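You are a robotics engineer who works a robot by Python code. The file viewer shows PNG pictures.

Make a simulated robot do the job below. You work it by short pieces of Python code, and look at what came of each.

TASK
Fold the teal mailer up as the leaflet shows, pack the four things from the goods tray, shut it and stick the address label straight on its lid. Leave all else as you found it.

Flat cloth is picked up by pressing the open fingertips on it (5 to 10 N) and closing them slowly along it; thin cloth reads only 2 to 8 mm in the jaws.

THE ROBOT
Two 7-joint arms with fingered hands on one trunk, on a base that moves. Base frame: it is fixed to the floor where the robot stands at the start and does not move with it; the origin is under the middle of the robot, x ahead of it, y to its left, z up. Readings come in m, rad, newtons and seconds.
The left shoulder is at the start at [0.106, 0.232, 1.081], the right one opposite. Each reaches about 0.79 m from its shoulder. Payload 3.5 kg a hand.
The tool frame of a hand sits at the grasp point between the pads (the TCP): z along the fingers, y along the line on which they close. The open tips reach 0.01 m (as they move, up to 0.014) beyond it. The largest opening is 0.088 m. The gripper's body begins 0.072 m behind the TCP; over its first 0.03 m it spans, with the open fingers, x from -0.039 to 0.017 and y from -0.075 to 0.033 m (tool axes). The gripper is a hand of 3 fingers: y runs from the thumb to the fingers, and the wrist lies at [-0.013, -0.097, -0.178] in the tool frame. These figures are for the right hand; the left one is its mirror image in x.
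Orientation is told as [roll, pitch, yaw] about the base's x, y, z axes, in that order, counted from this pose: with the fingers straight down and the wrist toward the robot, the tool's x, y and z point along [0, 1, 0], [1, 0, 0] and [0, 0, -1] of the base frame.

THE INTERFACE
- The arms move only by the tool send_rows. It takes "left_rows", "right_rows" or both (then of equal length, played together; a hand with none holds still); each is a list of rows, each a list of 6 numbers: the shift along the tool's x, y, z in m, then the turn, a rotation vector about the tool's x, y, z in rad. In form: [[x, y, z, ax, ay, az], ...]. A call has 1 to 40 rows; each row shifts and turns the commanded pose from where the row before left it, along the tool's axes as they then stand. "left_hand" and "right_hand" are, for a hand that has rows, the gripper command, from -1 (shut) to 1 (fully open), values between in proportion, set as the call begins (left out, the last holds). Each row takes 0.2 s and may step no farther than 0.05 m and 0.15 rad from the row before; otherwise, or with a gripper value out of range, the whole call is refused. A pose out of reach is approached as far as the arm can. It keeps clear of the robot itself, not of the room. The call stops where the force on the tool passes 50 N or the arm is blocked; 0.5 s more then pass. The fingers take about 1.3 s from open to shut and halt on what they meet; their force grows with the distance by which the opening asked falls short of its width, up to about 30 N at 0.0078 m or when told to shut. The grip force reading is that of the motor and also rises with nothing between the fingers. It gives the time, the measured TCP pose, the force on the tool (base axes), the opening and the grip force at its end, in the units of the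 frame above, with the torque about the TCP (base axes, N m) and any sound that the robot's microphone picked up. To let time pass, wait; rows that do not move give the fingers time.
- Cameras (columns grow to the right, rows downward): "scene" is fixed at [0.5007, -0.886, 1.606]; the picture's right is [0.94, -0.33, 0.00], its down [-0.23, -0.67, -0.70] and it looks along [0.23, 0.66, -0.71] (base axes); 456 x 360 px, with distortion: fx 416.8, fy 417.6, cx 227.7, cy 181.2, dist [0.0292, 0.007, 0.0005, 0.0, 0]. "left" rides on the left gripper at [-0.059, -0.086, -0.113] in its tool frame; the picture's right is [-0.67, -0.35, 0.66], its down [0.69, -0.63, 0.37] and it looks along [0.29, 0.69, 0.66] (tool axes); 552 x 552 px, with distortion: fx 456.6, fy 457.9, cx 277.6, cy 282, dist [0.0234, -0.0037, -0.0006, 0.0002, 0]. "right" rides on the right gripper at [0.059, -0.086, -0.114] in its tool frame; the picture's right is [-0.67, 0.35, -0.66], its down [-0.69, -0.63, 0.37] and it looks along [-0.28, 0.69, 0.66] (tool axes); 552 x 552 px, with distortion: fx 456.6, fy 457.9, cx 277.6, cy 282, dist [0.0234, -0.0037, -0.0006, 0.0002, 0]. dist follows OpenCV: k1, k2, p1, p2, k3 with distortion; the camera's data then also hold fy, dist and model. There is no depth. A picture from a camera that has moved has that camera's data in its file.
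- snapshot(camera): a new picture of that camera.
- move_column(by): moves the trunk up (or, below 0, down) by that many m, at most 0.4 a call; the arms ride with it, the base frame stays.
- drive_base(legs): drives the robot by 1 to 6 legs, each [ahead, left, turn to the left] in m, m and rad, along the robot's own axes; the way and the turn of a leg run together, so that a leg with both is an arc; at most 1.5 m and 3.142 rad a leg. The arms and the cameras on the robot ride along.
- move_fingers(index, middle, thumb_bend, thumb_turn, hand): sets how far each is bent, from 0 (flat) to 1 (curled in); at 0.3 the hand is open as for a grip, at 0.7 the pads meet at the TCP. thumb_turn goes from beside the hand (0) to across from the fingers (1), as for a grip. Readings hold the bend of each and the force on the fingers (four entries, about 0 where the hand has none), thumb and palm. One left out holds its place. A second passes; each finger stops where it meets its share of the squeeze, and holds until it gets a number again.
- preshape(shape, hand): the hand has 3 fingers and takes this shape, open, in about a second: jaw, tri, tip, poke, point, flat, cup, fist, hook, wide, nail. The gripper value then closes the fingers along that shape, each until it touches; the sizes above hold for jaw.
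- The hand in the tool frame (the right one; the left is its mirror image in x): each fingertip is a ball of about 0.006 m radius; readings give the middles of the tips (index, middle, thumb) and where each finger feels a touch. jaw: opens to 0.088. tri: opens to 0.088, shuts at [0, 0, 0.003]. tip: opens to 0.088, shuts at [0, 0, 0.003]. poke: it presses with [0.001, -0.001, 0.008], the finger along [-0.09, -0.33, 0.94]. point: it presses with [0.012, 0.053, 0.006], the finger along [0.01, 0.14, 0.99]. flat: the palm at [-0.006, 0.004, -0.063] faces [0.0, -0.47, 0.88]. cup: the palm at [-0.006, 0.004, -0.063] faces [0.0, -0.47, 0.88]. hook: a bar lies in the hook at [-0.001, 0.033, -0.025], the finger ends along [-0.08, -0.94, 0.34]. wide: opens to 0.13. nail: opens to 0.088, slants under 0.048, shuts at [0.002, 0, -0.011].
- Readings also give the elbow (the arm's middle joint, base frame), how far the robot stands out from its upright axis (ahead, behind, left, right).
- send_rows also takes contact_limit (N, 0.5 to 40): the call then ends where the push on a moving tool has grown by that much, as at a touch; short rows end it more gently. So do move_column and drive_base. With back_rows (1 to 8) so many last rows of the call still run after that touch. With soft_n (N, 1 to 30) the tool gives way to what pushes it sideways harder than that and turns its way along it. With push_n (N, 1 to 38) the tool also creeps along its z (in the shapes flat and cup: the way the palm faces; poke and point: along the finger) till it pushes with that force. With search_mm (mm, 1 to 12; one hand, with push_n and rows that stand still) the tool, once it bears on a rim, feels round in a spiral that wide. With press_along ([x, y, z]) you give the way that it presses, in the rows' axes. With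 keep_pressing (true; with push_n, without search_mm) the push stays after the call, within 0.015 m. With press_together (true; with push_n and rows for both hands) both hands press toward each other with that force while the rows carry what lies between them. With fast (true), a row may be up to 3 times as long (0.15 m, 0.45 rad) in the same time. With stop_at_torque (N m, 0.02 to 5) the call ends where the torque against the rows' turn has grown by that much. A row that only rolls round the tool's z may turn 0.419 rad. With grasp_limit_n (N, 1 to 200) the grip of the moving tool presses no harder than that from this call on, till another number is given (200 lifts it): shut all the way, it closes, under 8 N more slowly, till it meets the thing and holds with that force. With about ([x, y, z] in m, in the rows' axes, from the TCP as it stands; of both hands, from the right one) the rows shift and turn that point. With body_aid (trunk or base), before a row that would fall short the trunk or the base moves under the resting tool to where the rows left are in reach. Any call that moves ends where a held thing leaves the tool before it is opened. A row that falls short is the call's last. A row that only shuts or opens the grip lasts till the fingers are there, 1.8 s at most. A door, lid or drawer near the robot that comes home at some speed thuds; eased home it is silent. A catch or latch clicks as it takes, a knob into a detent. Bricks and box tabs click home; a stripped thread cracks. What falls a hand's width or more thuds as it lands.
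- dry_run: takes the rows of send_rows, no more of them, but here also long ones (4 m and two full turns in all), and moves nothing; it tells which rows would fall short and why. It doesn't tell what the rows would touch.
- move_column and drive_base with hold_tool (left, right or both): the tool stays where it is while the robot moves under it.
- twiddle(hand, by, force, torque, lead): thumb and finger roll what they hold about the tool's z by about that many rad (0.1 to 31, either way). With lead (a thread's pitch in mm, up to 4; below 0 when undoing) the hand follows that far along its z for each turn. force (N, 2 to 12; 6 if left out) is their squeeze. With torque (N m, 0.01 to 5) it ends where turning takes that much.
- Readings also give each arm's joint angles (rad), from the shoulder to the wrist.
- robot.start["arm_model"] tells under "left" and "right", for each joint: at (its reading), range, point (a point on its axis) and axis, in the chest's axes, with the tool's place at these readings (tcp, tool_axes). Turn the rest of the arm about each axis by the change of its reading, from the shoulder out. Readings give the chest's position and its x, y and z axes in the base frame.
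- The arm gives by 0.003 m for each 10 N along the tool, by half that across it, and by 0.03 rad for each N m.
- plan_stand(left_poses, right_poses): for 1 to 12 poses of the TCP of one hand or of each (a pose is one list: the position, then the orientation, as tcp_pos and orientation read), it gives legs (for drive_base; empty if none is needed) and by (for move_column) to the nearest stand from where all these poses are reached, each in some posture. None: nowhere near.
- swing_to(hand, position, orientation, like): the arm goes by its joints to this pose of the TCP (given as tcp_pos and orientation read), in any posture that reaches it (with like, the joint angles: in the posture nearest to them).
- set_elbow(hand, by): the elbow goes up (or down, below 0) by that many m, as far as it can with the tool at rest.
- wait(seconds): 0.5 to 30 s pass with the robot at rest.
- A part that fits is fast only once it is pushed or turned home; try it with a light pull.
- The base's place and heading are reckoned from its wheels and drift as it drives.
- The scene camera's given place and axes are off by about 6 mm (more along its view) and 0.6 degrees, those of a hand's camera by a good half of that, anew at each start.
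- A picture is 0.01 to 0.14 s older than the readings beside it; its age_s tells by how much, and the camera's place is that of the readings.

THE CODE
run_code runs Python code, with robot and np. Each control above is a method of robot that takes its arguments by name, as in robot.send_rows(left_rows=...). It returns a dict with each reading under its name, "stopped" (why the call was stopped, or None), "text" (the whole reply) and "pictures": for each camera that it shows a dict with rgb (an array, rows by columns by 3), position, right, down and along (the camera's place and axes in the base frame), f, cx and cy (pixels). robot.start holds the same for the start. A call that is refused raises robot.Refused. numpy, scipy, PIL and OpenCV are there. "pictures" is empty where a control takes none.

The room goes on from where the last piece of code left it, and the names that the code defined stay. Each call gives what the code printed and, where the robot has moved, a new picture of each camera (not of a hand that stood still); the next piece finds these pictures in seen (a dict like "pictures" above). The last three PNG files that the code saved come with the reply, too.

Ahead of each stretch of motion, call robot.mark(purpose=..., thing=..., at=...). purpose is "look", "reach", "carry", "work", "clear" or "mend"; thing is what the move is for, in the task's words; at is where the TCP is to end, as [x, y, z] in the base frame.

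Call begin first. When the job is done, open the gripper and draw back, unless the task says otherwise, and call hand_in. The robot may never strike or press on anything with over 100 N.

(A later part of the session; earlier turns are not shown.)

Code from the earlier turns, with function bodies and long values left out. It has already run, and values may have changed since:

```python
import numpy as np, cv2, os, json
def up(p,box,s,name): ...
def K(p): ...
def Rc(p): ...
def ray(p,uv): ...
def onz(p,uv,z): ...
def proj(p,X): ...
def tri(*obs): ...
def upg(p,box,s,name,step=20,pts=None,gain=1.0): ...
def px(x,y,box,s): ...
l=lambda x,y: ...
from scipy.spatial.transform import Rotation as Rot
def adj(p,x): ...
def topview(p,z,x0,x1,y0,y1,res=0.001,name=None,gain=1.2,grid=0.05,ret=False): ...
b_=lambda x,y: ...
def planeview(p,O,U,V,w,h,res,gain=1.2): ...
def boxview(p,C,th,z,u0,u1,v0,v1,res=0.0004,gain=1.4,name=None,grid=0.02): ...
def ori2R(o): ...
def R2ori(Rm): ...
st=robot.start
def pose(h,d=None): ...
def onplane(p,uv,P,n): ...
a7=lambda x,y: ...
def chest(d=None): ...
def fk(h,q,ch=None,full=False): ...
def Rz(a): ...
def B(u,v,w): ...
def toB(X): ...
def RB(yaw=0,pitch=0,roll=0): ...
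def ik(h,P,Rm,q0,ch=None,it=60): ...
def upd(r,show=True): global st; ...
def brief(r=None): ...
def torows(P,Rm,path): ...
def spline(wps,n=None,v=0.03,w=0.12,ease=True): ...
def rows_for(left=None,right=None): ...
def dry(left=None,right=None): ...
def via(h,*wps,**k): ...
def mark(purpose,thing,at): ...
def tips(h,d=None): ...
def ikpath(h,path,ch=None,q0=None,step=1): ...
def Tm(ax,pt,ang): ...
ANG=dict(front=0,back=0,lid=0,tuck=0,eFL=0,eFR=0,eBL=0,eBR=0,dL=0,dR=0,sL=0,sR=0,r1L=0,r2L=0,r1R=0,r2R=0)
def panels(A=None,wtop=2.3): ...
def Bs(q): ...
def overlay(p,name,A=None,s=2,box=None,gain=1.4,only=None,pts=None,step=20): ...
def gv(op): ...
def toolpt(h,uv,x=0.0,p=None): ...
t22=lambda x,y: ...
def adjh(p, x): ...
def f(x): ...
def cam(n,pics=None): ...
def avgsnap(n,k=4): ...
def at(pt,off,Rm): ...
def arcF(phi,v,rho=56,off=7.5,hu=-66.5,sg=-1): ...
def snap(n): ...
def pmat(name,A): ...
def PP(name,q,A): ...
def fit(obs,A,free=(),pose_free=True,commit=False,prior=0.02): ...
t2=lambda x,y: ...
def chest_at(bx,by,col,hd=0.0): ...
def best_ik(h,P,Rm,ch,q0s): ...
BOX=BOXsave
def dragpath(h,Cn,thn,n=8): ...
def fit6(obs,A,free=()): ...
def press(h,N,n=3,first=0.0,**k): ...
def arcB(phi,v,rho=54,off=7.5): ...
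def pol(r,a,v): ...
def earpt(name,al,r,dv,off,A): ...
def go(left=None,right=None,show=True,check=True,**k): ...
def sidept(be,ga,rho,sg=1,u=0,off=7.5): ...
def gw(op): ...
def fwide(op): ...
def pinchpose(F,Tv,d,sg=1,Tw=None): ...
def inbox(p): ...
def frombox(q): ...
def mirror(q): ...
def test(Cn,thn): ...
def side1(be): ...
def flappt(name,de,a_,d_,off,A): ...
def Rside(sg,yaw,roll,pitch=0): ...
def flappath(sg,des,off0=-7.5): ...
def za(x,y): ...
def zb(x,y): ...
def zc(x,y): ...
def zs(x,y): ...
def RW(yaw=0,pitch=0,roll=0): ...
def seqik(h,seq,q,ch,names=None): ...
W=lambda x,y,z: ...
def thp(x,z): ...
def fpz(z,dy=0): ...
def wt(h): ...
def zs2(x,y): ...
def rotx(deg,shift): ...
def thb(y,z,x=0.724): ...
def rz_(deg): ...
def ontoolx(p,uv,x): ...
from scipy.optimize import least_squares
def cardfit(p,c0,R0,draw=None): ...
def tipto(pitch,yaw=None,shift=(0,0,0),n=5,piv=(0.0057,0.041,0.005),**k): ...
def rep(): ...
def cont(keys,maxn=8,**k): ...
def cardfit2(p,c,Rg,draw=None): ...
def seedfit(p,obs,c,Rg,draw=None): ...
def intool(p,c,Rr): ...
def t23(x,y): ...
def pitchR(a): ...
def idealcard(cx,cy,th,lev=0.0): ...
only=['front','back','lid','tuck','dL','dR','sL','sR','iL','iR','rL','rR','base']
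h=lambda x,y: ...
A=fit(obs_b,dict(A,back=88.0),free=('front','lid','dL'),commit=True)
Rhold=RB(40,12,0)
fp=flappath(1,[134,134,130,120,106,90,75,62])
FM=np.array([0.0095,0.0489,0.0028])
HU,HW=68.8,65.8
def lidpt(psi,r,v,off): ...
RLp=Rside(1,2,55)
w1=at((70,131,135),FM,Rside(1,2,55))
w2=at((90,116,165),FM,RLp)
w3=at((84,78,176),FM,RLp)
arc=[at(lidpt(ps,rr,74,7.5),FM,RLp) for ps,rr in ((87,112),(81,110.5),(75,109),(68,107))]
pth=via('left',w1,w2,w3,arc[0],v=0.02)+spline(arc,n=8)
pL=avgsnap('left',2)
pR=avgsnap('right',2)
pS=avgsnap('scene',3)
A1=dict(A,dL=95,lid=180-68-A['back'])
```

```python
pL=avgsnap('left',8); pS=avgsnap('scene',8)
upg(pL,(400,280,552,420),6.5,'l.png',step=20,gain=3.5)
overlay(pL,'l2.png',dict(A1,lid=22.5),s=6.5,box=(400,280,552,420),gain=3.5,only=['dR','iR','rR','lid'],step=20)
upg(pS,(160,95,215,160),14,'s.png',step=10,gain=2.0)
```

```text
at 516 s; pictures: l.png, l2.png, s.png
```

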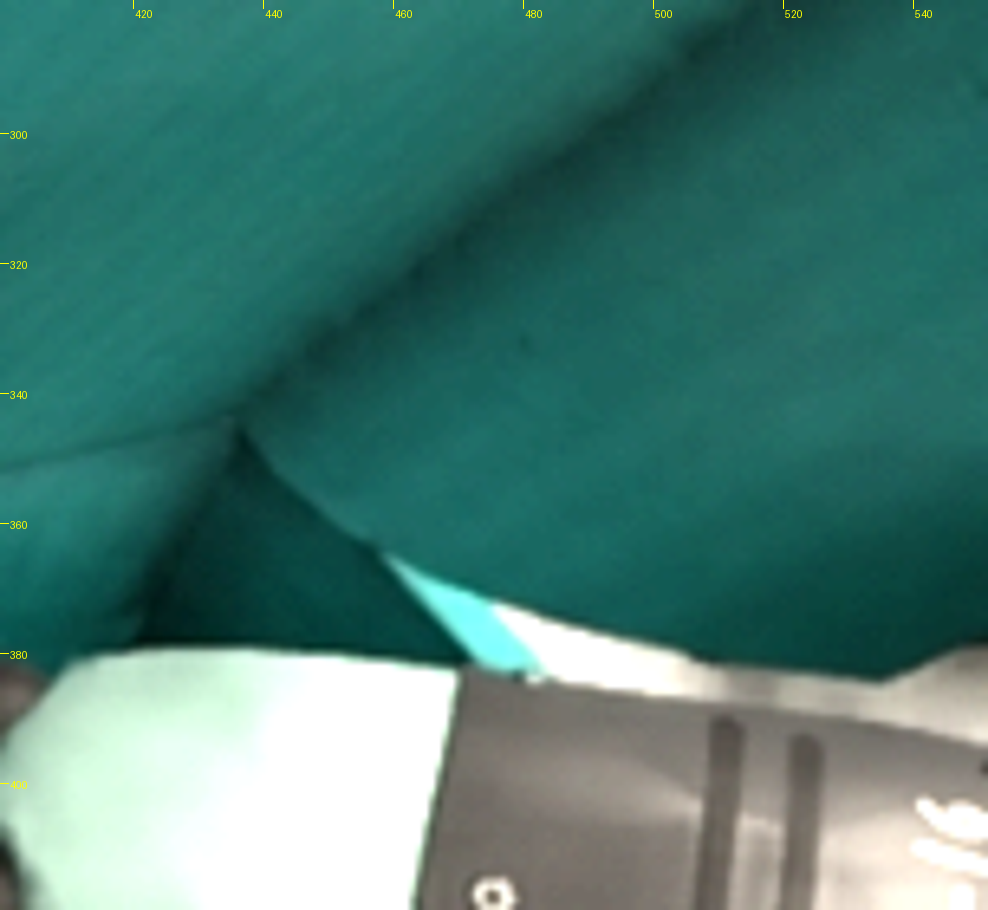

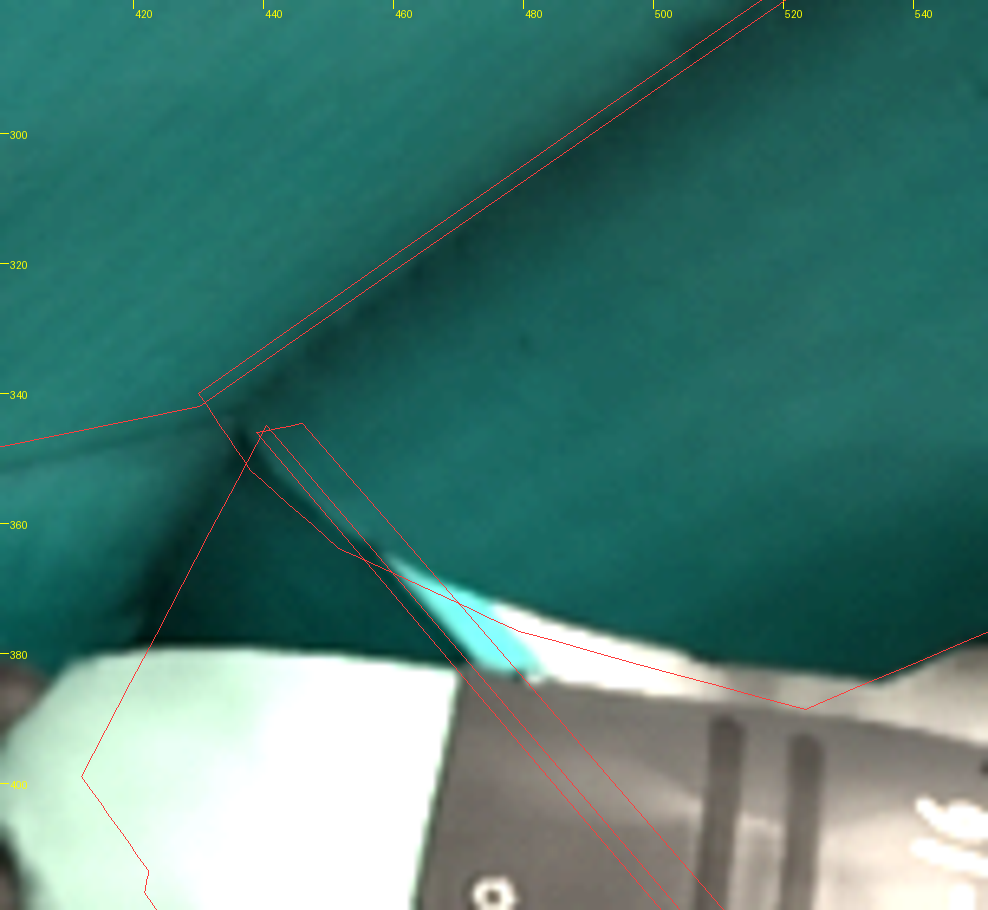

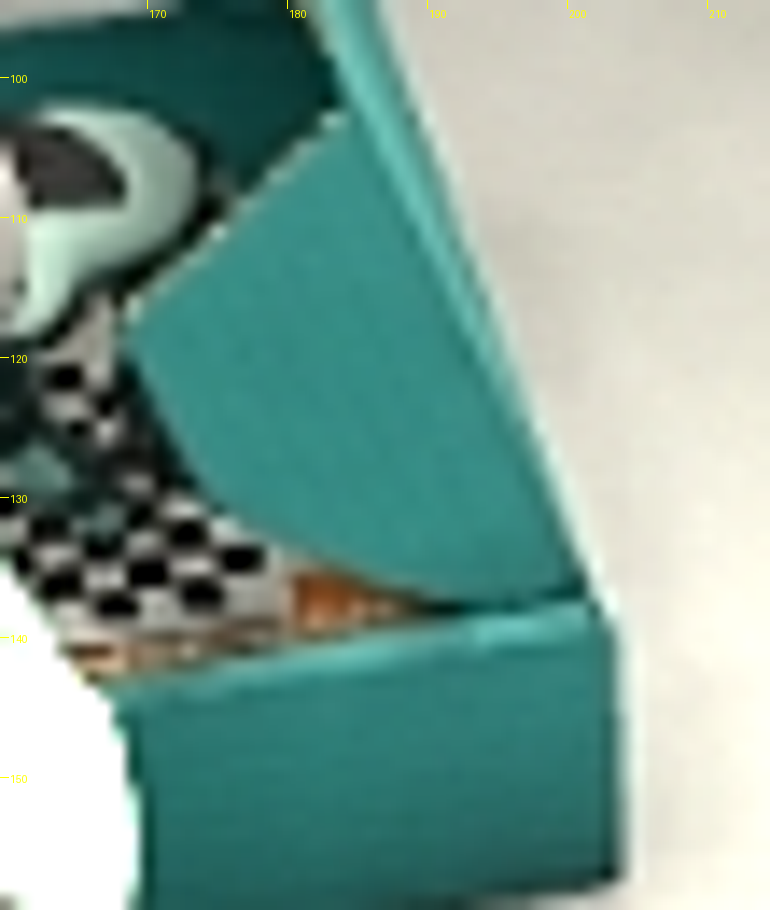

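```python
Rhov=RB(15,20,0)
pr=via('right',(B(-20,-16,62),Rhold),(B(-48,-24,86),RB(36,15,0)),(B(-100,-28,106),RB(26,18,0)),(B(-150,-24,108),Rhov),n=13)
arc=[at(lidpt(ps,rr,74,7.5),FM,RLp) for ps,rr in ((68,107),(60,103),(52,99))]
pl=[pose('left')]*4+spline([pose('left')]+arc[1:],n=9)
mark('work','teal mailer',pl[-1][0])
r=go(left=pl,right=pr); print(tips('left'),st.get('left_touch'),st['right_force'])
pL=avgsnap('left',4); pR=avgsnap('right',4); pS=avgsnap('scene',6)
A1=dict(A,dL=95,dR=87,lid=180-53-A['back'])
overlay(pL,'l.png',A1,s=1.8,gain=2.5,only=only,step=50)
overlay(pR,'r.png',A1,s=1.8,gain=2.0,only=only,step=50)
upg(pS,(125,60,215,175),9,'s.png',step=10,gain=2.0)
```

```text
t 519.3 stopped: None
  left B [-34.3  73.  159.1] ori [-55.    0.1  -6.5] F [ 1.93 -0.35  2.5 ] op 0.0861 ff [2.0, 0.0, 0.0, 0.1, 0.0, 0.0] elb [0.3509, 0.4765, 1.0464]
  right B [-149.9  -22.7  105.5] ori [ -0.2 -19.6  10.7] F [-0.02  0.2  -0.9 ] op 0.0049 ff [0.0, 0.1, 0.0, 0.0, 0.0, 0.0] elb [0.4444, -0.2199, 0.9224]
  >> left joints allow a turn about the tool's z of: [1.745, -2.094] | right joints allow a turn about the tool's z of: [0.175, -6.109]
[[  7.6571  65.0876 161.6297]
 [ 15.4221  73.112  149.9652]
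 [-85.0048  73.7823 158.1594]] [[-0.0042, 0.0373, 0.0054], None, None] [0.0, 0.2, -0.9]
at 519 s; pictures: scene, right, left, l.png, r.png, s.png
```

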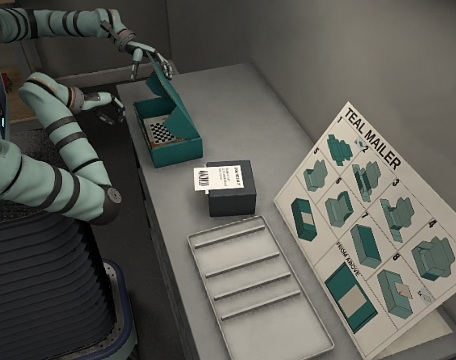

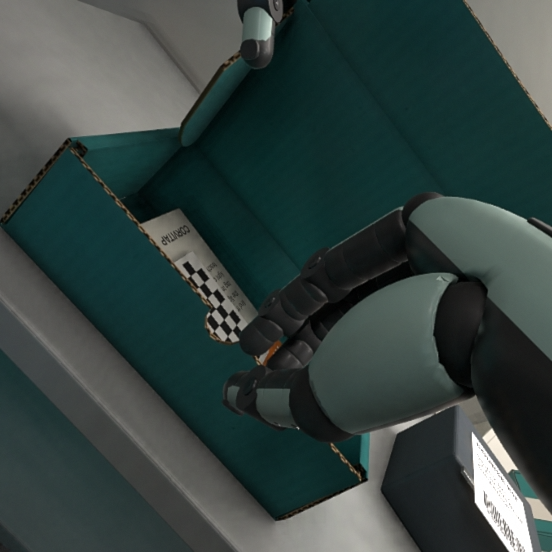

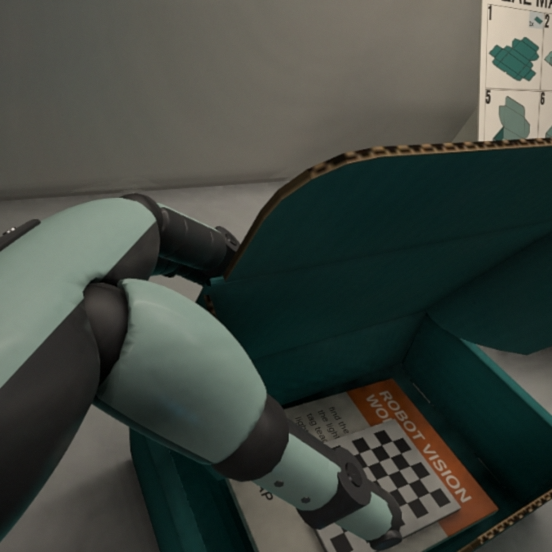

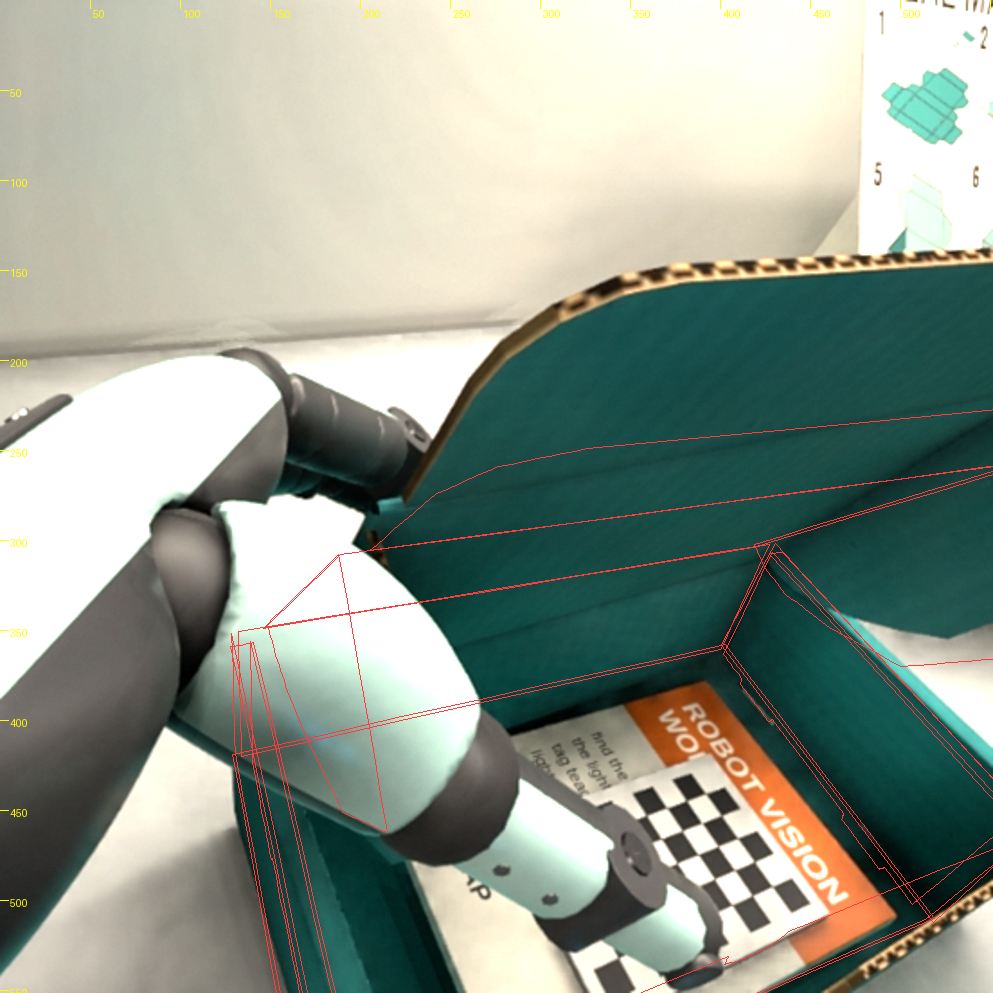

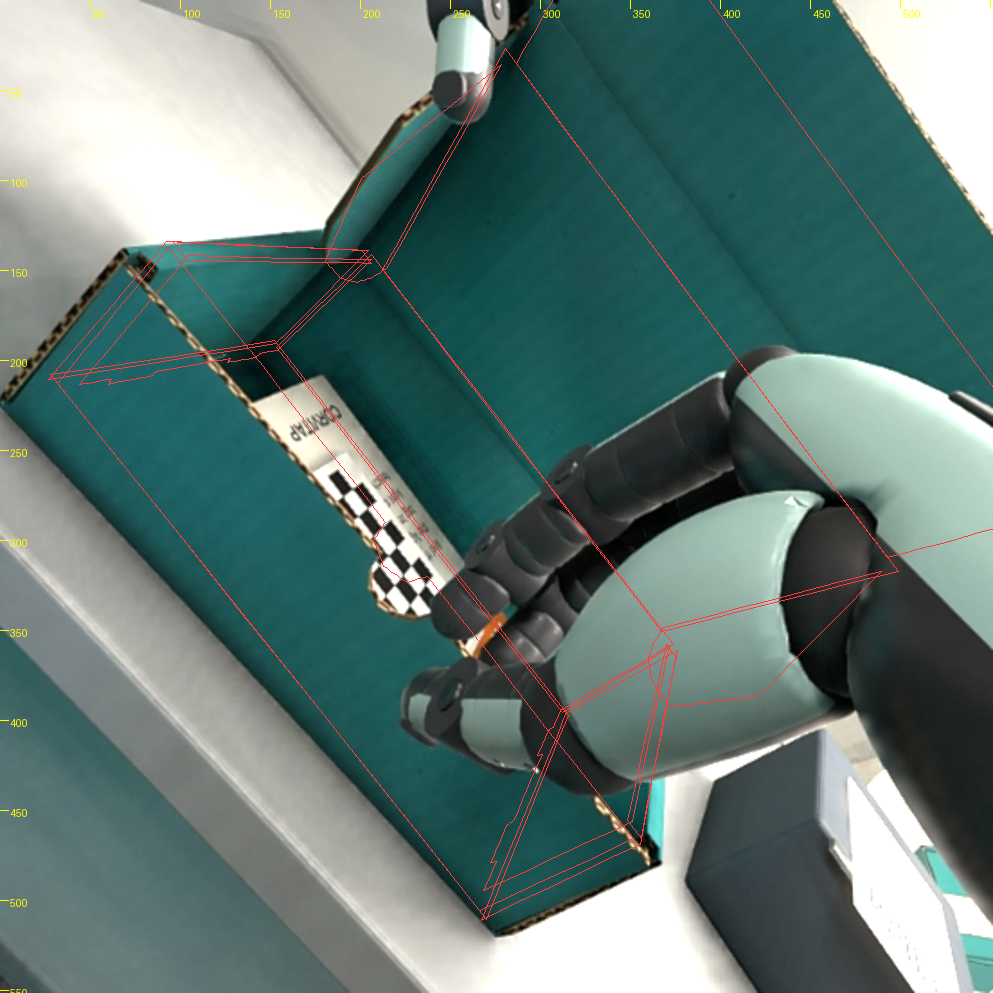

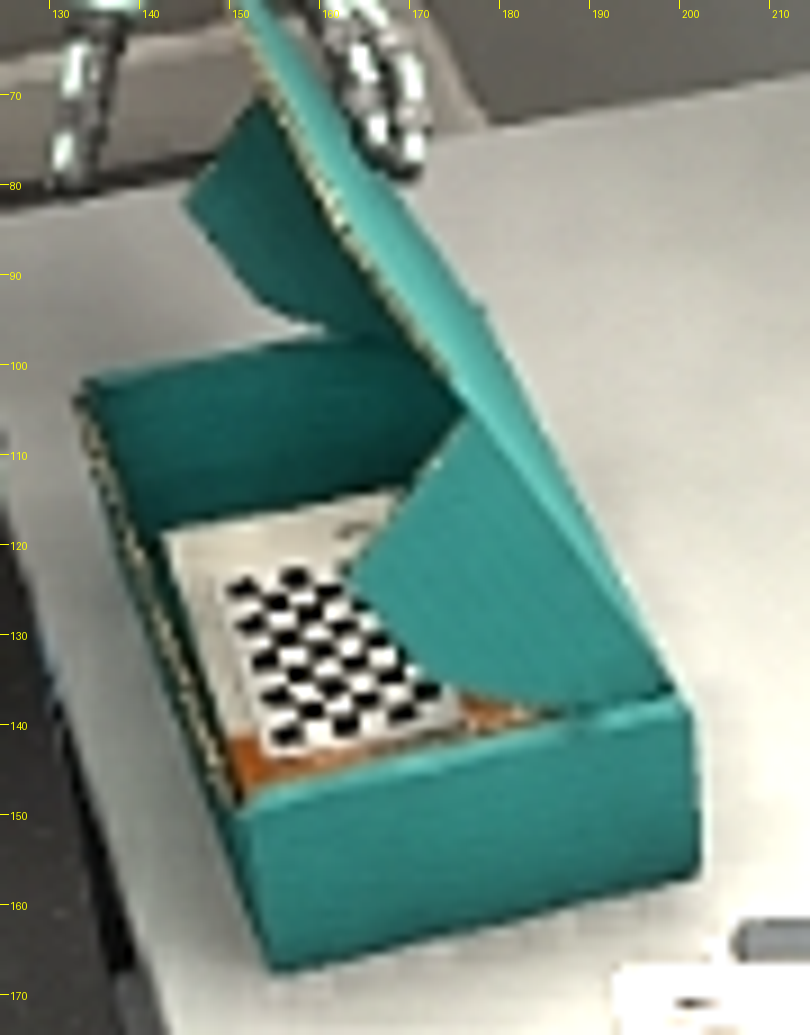

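```python
def fit6(obs,A,free=(),commit=False,tip=True):
    C,th=BOX['C'].copy(),BOX['th']
    def f(x):
        AA=dict(A,**dict(zip(free,x[4:]))); Cn=C+np.r_[x[:2]/1000,0]; Rn=Rz(th+np.radians(x[2])); res=[]
        Rt=Rot.from_euler('y',-x[3],degrees=True).as_matrix(); pv=np.array([-67.5 if x[3]>0 else 67.5,0,0])
        Wp=lambda nm,q: Cn+Rn@(pv+Rt@(PP(nm,q,AA)-pv))/1000
        for p,nm,q,uv in obs:
            if np.ndim(q[0])==0: res+=list(proj(p,Wp(nm,q))-np.array(uv))
            else:
                a0,a1=[Wp(nm,k)-p['position'] for k in q]; n=np.cross(a0,a1); res.append(n@ray(p,uv)/np.linalg.norm(n)*p['f'])
        return np.r_[res,x[:3]*0.01,x[3]*(0.05 if tip else 100),(x[4:]-x0[4:])*0.02]
    x0=np.r_[0,0,0,0.01,[dict(ANG,**A)[k] for k in free]]
    so=least_squares(f,x0)
    print('shift',np.round(so.x[:3],2),'tip',round(so.x[3],1),dict(zip(free,np.round(so.x[4:],1))),'res',np.round(so.fun[:-4-len(free)],1))
    if commit: BOX['C']=C+np.r_[so.x[:2]/1000,0]; BOX['th']=th+np.radians(so.x[2])
    return dict(A,**dict(zip(free,so.x[4:])))
g=lambda x,y:(x/1.8-0.5,y/1.8-0.5)
s9=lambda x,y:(x/9+125-0.5,y/9+60-0.5)
cr=((258,101.5,2.3),(258,-101.5,2.3)); te=((317,80,2.3),(317,-80,2.3)); hg=((131,101.5,2.3),(131,-101.5,2.3))
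obs=[(pR,'front',(-131,109.5,0),g(124,252)),(pR,'front',(-66.5,109.5,-0.5),g(5,404)),(pR,'front',(-66.5,-109.5,-0.5),g(497,936)),(pR,'front',(-131,-109.5,0),g(652,867)),
 (pR,'lid',cr,g(565,40)),(pR,'lid',cr,g(795,335)),(pR,'tuck',te,g(834,5)),(pR,'tuck',te,g(985,225)),
 (pL,'tuck',te,g(700,280)),(pL,'tuck',te,g(950,262)),(pL,'lid',(131,-101.5,2.3),g(770,563)),(pL,'dR',(187,-157,2.3),g(948,637)),
 (pS,'sR',(-67.5,-113.5,-0.7),s9(277,972)),(pS,'sR',(67.5,-113.5,-0.7),s9(700,878)),(pS,'sR',(67.5,-177,-0.7),s9(692,712)),(pS,'dR',(233,-157,0),s9(342,575))]
A2=fit6(obs,dict(A1,tuck=0),free=('lid','tuck','dR'))
```

```text
shift [-12.05   0.52   3.81] tip 1.9 {'lid': np.float64(27.5), 'tuck': np.float64(0.7), 'dR': np.float64(80.6)} res [-1.   6.1  2.7  2.3 -8.9  1.8 -7.   3.5  1.6 -2.3 -1.5 -0.5  1.9 -2.  -5.  -5.6 -0.1 -0.3 -1.1 -1.4  0.2 -2.4 -0.4 -1.7  0.8 -0.7]
at 519 s; pictures: none, as the robot has not moved
```

```python
pL=avgsnap('left',10); pS=avgsnap('scene',10)
upg(pL,(400,280,552,420),6.5,'l.png',step=20,gain=4)
upg(pS,(165,115,210,160),20,'s.png',step=10,gain=1.8)
```

```text
at 519 s; pictures: l.png, s.png
```

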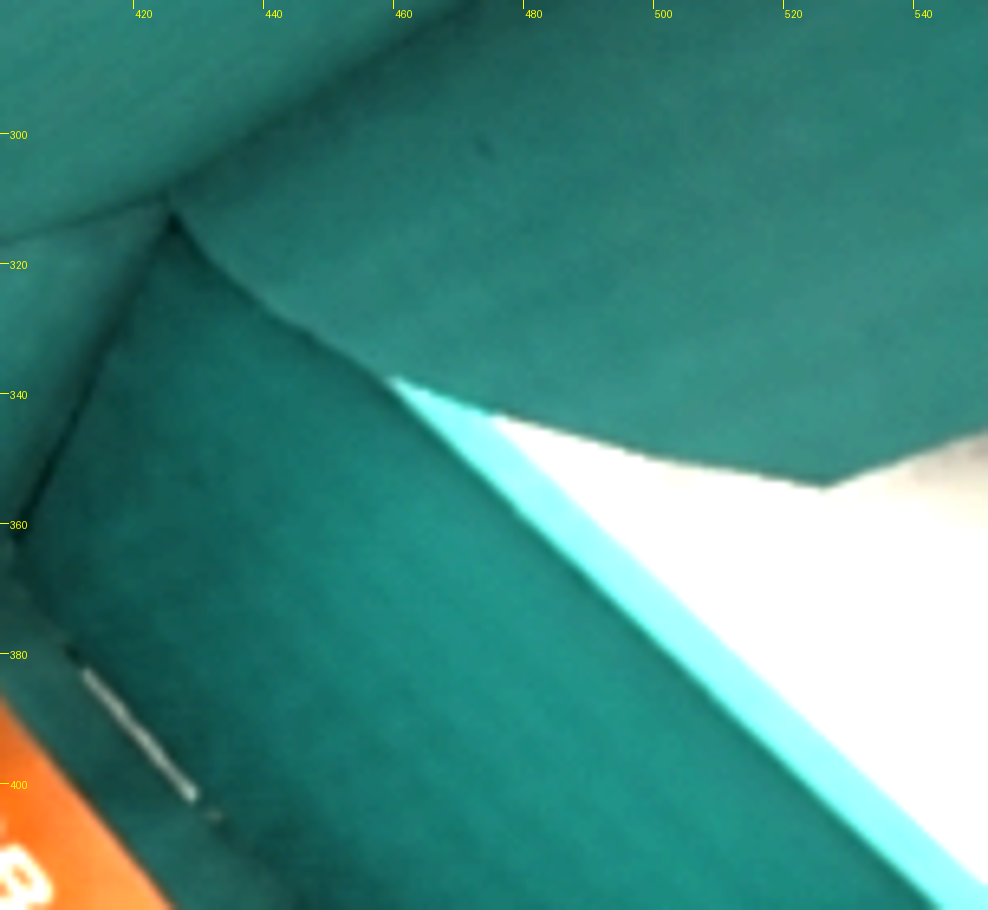

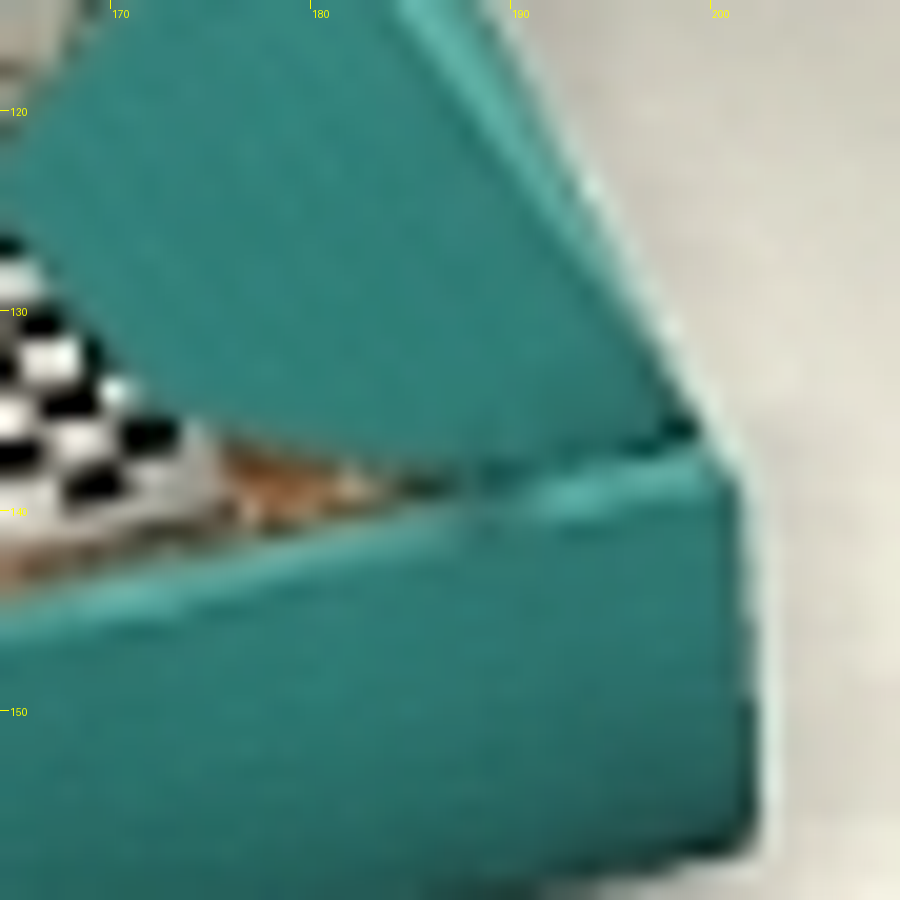

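```python
A2=fit6(obs,dict(A1,tuck=0),free=('lid','tuck','dR'),commit=True); print(BOX)
print(tips('left'),tips('right'))
Rbr=RB(0,45,0)
p1=(B(-100,14,60),Rbr); p2=(B(-76,20,48),Rbr)
pr=via('right',p1,n=6)
print(robot.dry_run(**rows_for(None,pr+[p2]))['text'][:400])
mark('mend','teal mailer',p2[0])
r=go(right=pr,show=False)
r=go(right=via('right',(B(-88,18,50),Rbr),p2,n=5),contact_limit=4); print(tips('right'),st.get('right_touch'),st.get('left_touch'))
pL=avgsnap('left',4); pR=avgsnap('right',4); pS=avgsnap('scene',6)
overlay(pL,'l.png',A2,s=1.8,gain=2.5,only=only,step=50)
overlay(pR,'r.png',A2,s=1.8,gain=2.0,only=only,step=50)
upg(pS,(125,60,215,175),9,'s.png',step=10,gain=2.0)
```

```text
shift [-12.05   0.52   3.81] tip 1.9 {'lid': np.float64(27.5), 'tuck': np.float64(0.7), 'dR': np.float64(80.6)} res [-1.   6.1  2.7  2.3 -8.9  1.8 -7.   3.5  1.6 -2.3 -1.5 -0.5  1.9 -2.  -5.  -5.6 -0.1 -0.3 -1.1 -1.4  0.2 -2.4 -0.4 -1.7  0.8 -0.7]
{'C': array([0.6644, 0.0628, 0.8402]), 'th': np.float64(-0.012524957793287578)}
[[ 24.0228  64.0676 161.6297]
 [ 32.3043  71.5579 149.9652]
 [-67.8558  78.9049 158.1594]] [[-130.5016   -6.6127  106.4727]
 [-127.4378  -20.9921  106.0432]
 [-147.1195  -14.6689   99.1652]]
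every row is in reach
right fingertips at the last pose, as now bent (base frame): [[0.598, 0.087, 0.892], [0.598, 0.072, 0.892], [0.585, 0.082, 0.879]]
t 522.0 stopped: stopped in row 2 (right hand): the force on the tool changed by as much as was asked; the commanded pose now lies on the row's line, as far along as the tool got
  left B [-16.8  74.5 158.7] ori [-55.    0.   -6.5] F [0.99 0.41 0.1 ] op 0.0855 ff [1.3, 0.1, 0.0, 0.0, 0.0, 0.0] elb [0.3509, 0.4765, 1.0464]
  right B [-100.8   13.7   64.5] ori [  0.5 -45.7  -1.5] F [0.59 1.11 6.  ] op 0.005 ff [6.7, 0.0, 0.0, 0.0, 0.0, 0.1] elb [0.4452, -0.207, 0.9231]
  >> right joints allow a turn about the tool's z of: [0.349, -2.269] | stopped in row 2 (right hand): the force on the tool changed by as much as was asked; the commanded pose now lies on the row's line, as far along as the tool got
[[ -90.6653   18.3548   68.9573]
 [ -92.2697    3.4651   69.2103]
 [-105.392    13.7458   55.1826]] [[0.0069, 0.0105, 0.0097], None, None] [[-0.0041, 0.0374, 0.0061], None, None]
at 522 s; pictures: scene, right, l.png, r.png, s.png
```

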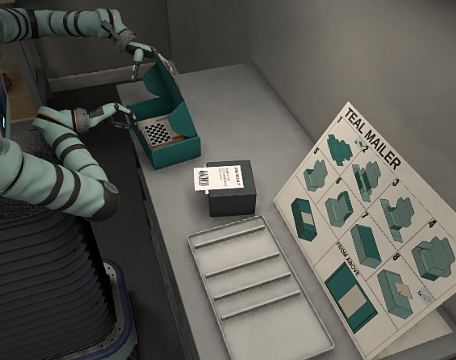

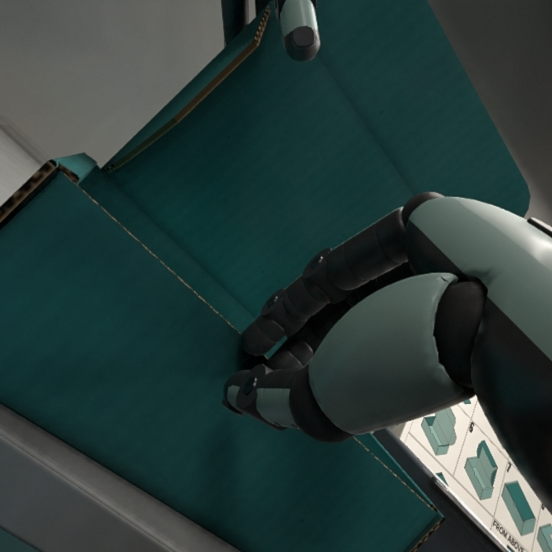

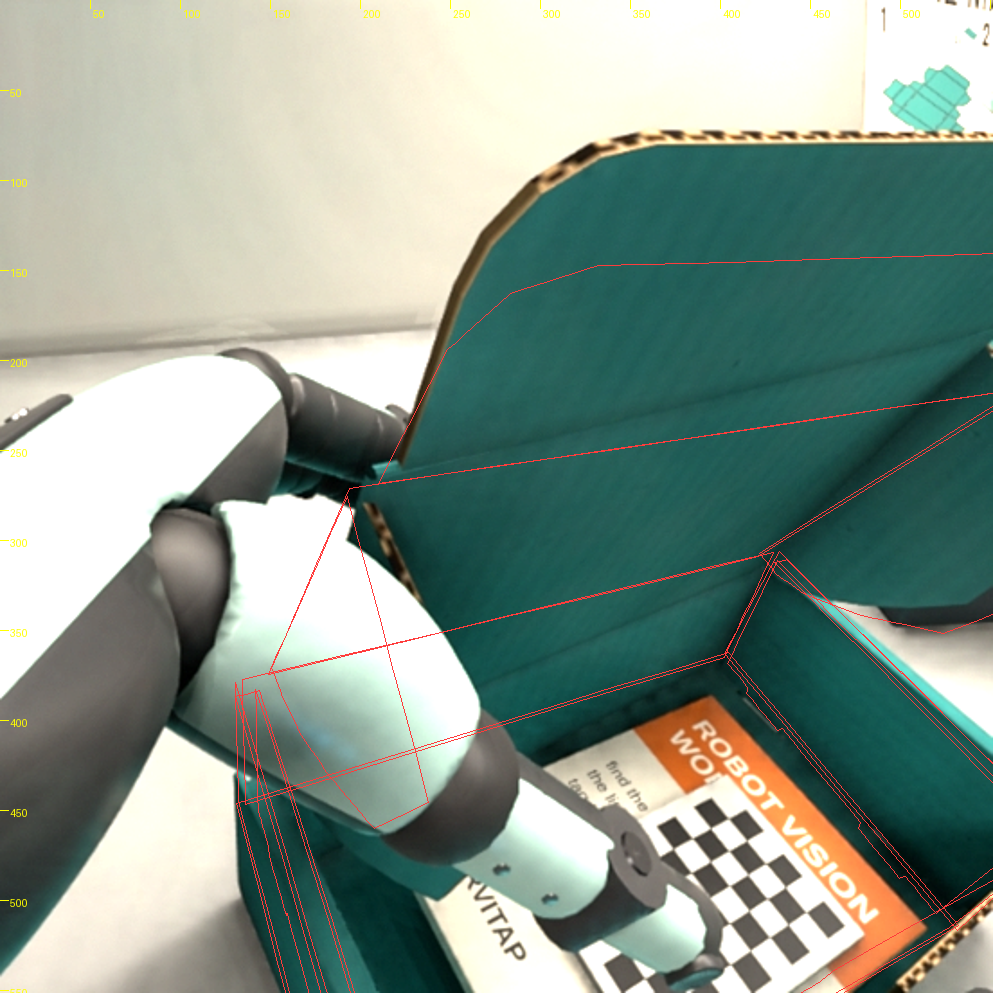

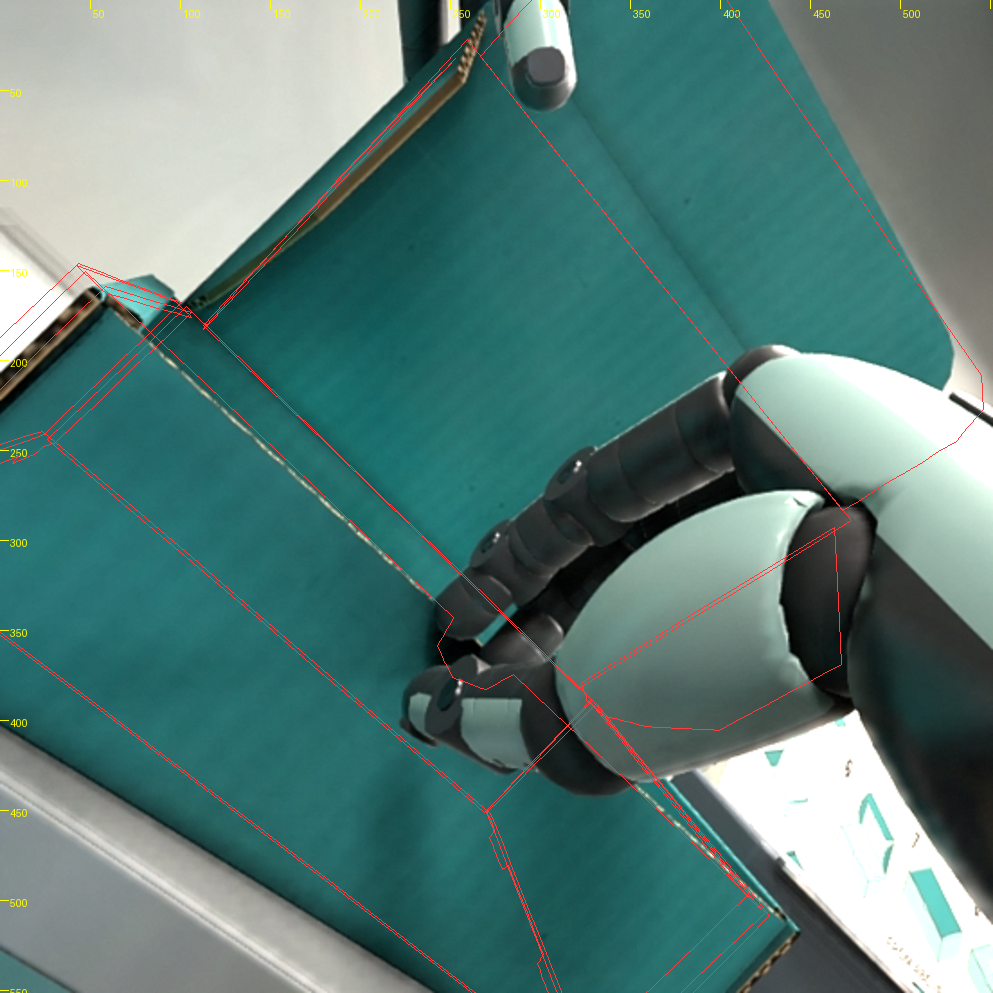

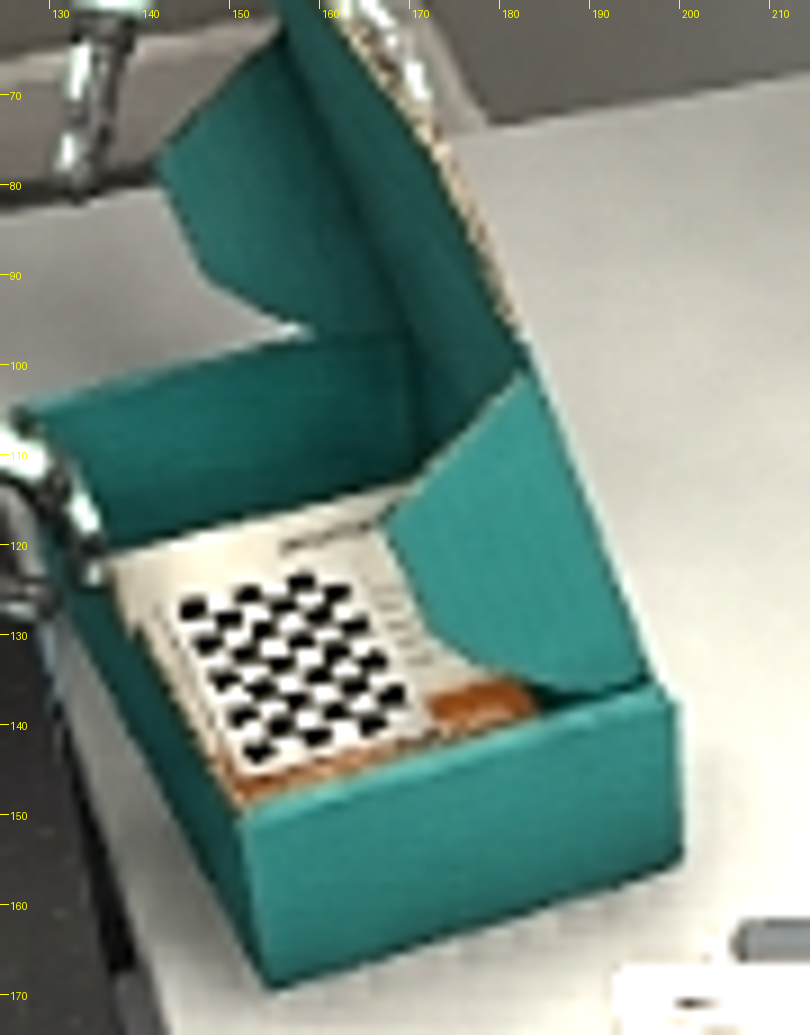

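```python
ft=((-131,109.5,0),(-131,-109.5,0)); fb=((-66.5,109.5,-0.5),(-66.5,-109.5,-0.5))
obs=[(pR,'front',(-131,109.5,0),g(100,297)),(pR,'front',(-131,-109.5,0),g(790,930)),(pR,'front',ft,g(350,522)),(pR,'front',fb,g(5,728)),(pR,'front',fb,g(380,985)),
 (pR,'lid',cr,g(580,118)),(pR,'lid',cr,g(740,335)),(pR,'tuck',te,g(770,5)),(pR,'tuck',te,g(930,290)),
 (pL,'tuck',te,g(680,142)),(pL,'tuck',te,g(950,140)),(pL,'lid',(131,-101.5,2.3),g(765,558)),(pL,'dR',(187,-157,2.3),g(950,606)),(pL,'lid',(258,101.5,2.3),g(376,478)),
 (pS,'sR',(-67.5,-113.5,-0.7),s9(275,992)),(pS,'sR',(67.5,-113.5,-0.7),s9(683,858)),(pS,'sR',(67.5,-177,-0.7),s9(677,705)),(pS,'dR',(233,-157,0),s9(382,527)),(pS,'dL',(233,157,2.3),s9(157,163))]
A3=fit6(obs,A2,free=('lid','tuck','dR','dL','front'),commit=True); print(BOX,np.degrees(BOX['th']))
print(tips('left'),tips('right'))
print([B(u,v,0) for u,v in ((-68,113),(-68,-113),(68,113),(68,-113))])
overlay(pL,'l.png',A3,s=1.8,gain=2.5,only=only,step=50)
overlay(pR,'r.png',A3,s=1.8,gain=2.0,only=only,step=50)
```

```text
shift [-15.3   -2.12   6.1 ] tip 1.3 {'lid': np.float64(17.6), 'tuck': np.float64(-2.9), 'dR': np.float64(90.0), 'dL': np.float64(95.5), 'front': np.float64(93.0)} res [-0.5  4.9 -2.3  0.8 -4.6  0.2  6.9  1.  -1.6  0.3  0.7  0.9 -0.9 -1.5  2.9  2.8  4.5 -2.1 -0.3 -1.2 -1.3  0.4 -0.8 -0.2 -1.5 -1.2 -2.2  0.8 -0.7]
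{'C': array([0.6491, 0.0607, 0.8402]), 'th': np.float64(0.09396727374461908)} 5.383928197917144
[[ 45.3504  61.962  160.5264]
 [ 55.6389  68.0975 149.6148]
 [-43.1629  86.1494 157.7087]] [[-72.7687  28.5632  68.9573]
 [-75.9466  13.9284  69.2103]
 [-87.9018  25.5456  55.1826]]
[array([0.5708, 0.1668, 0.8402]), array([ 0.592 , -0.0582,  0.8402]), array([0.7062, 0.1795, 0.8402]), array([ 0.7274, -0.0455,  0.8402])]
at 522 s; pictures: l.png, r.png
```

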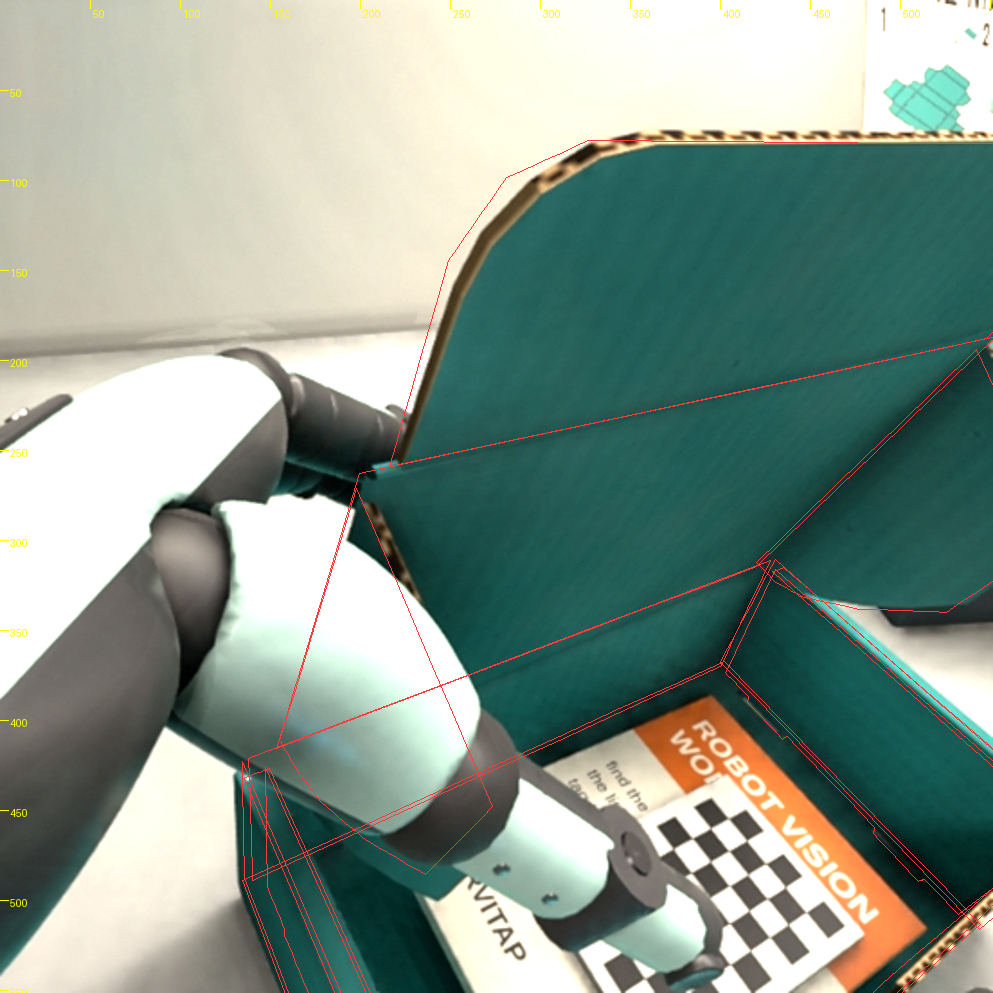

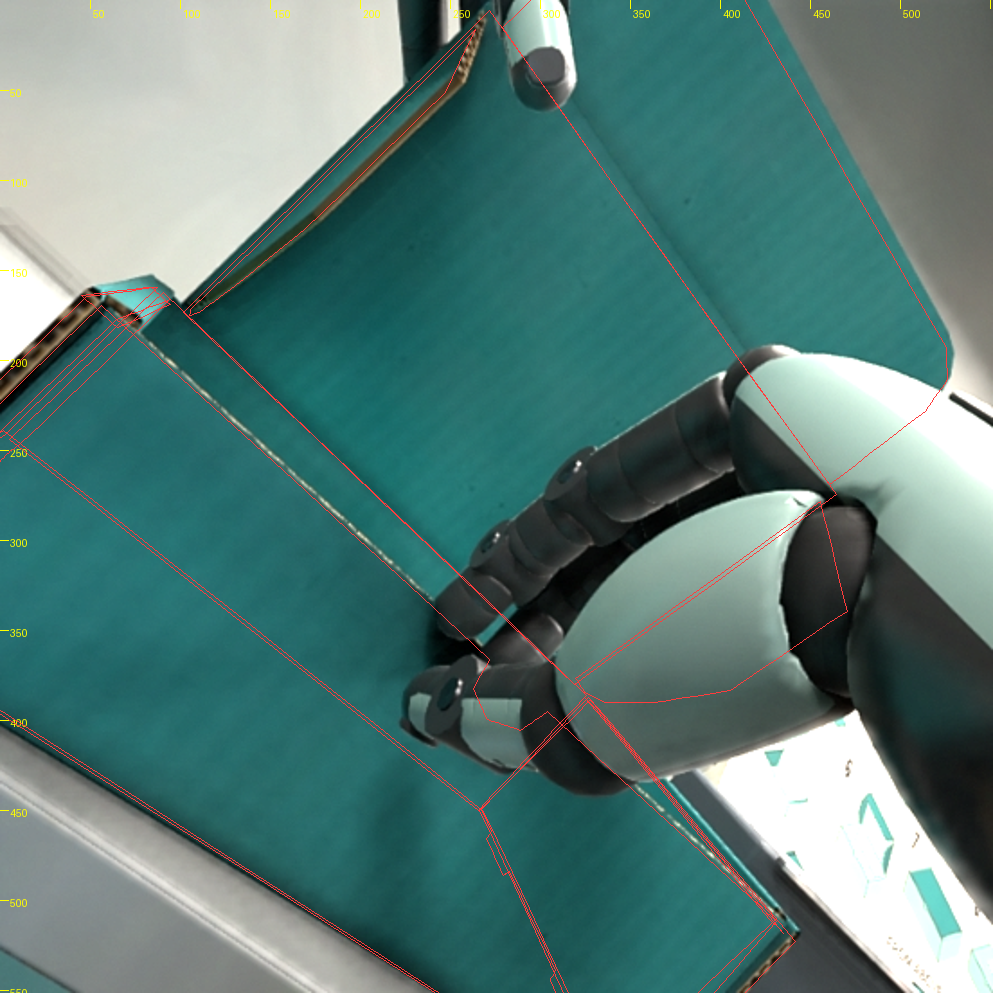

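```python
print(st['right_fingertips'])
THs=np.array([0.0,-0.0085,0.003])
C0,th0=BOX['C'].copy(),BOX['th']; C1,th1=np.array([0.674,0.062,0.8402]),0.0
def frame(s): BOX['C']=C0+(C1-C0)*s; BOX['th']=th0+(th1-th0)*s
Pr,Rr0=pose('right')
frame(0); r1=(Pr+[-0.001,0.003,0.004],Rr0); r2=at((-79,47,56),THs,RB(-3,45,0))
frame(0.3); r3=at((-77.5,50,55.5),THs,RB(-2,45,0)); l3=at(lidpt(65,101,66,7.5),FM,Rside(1,15,55))
frame(0.7); r4=at((-77.5,50,55.5),THs,RB(0,45,0)); l4=at(lidpt(55,100,65,7.5),FM,Rside(1,18,55))
frame(0)
pr=via('right',r1,r2,n=5)+spline([r2,r3,r4],n=9)
pl=[pose('left')]*5+via('left',l3,l4,n=9)
print([np.round(p+Rq@FM,4) for p,Rq in (pose('left'),l3,l4)])
mark('mend','teal mailer',r4[0])
r=go(left=pl,right=pr,contact_limit=9); print(st.get('right_touch'),st.get('left_touch'))
frame(0.7)
pL=avgsnap('left',4); pR=avgsnap('right',4); pS=avgsnap('scene',6)
A4=dict(A3,lid=180-55-A['back'],front=88,tuck=-1)
overlay(pL,'l.png',A4,s=1.8,gain=2.5,only=only,step=50)
overlay(pR,'r.png',A4,s=1.8,gain=2.0,only=only,step=50)
upg(pS,(125,60,215,175),9,'s.png',step=10,gain=2.0)
```

```text
[[0.0048, 0.0102, 0.0041], [-0.0101, 0.0094, 0.0028], [0.0, -0.0099, 0.0032]]
[array([0.6974, 0.1351, 0.9895]), array([0.6851, 0.1291, 1.0007]), array([0.6823, 0.1271, 0.9922])]
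t 525.4 stopped: None
  left B [ -8.4  78.7 160.1] ori [-55.1   0.1 -16.3] F [ 3.37 -0.52  1.4 ] op 0.0849 ff [2.5, 0.1, 0.0, 0.0, 0.1, 0.0] elb [0.3521, 0.4755, 1.0456]
  right B [-54.4  52.   60.8] ori [ -0.5 -44.2   2.5] F [-4.44 -0.18  0.8 ] op 0.005 ff [1.2, 3.8, 0.0, 0.0, 0.0, 0.1] elb [0.4625, -0.1899, 0.9494]
  >> left joints allow a turn about the tool's z of: [1.396, -2.094] | right joints allow a turn about the tool's z of: [0.349, -2.094]
[[0.0022, 0.0138, 0.0067], [-0.0104, 0.0134, 0.006], None] [[-0.003, 0.0369, 0.0077], None, None]
at 525 s; pictures: scene, right, left, l.png, r.png, s.png
```

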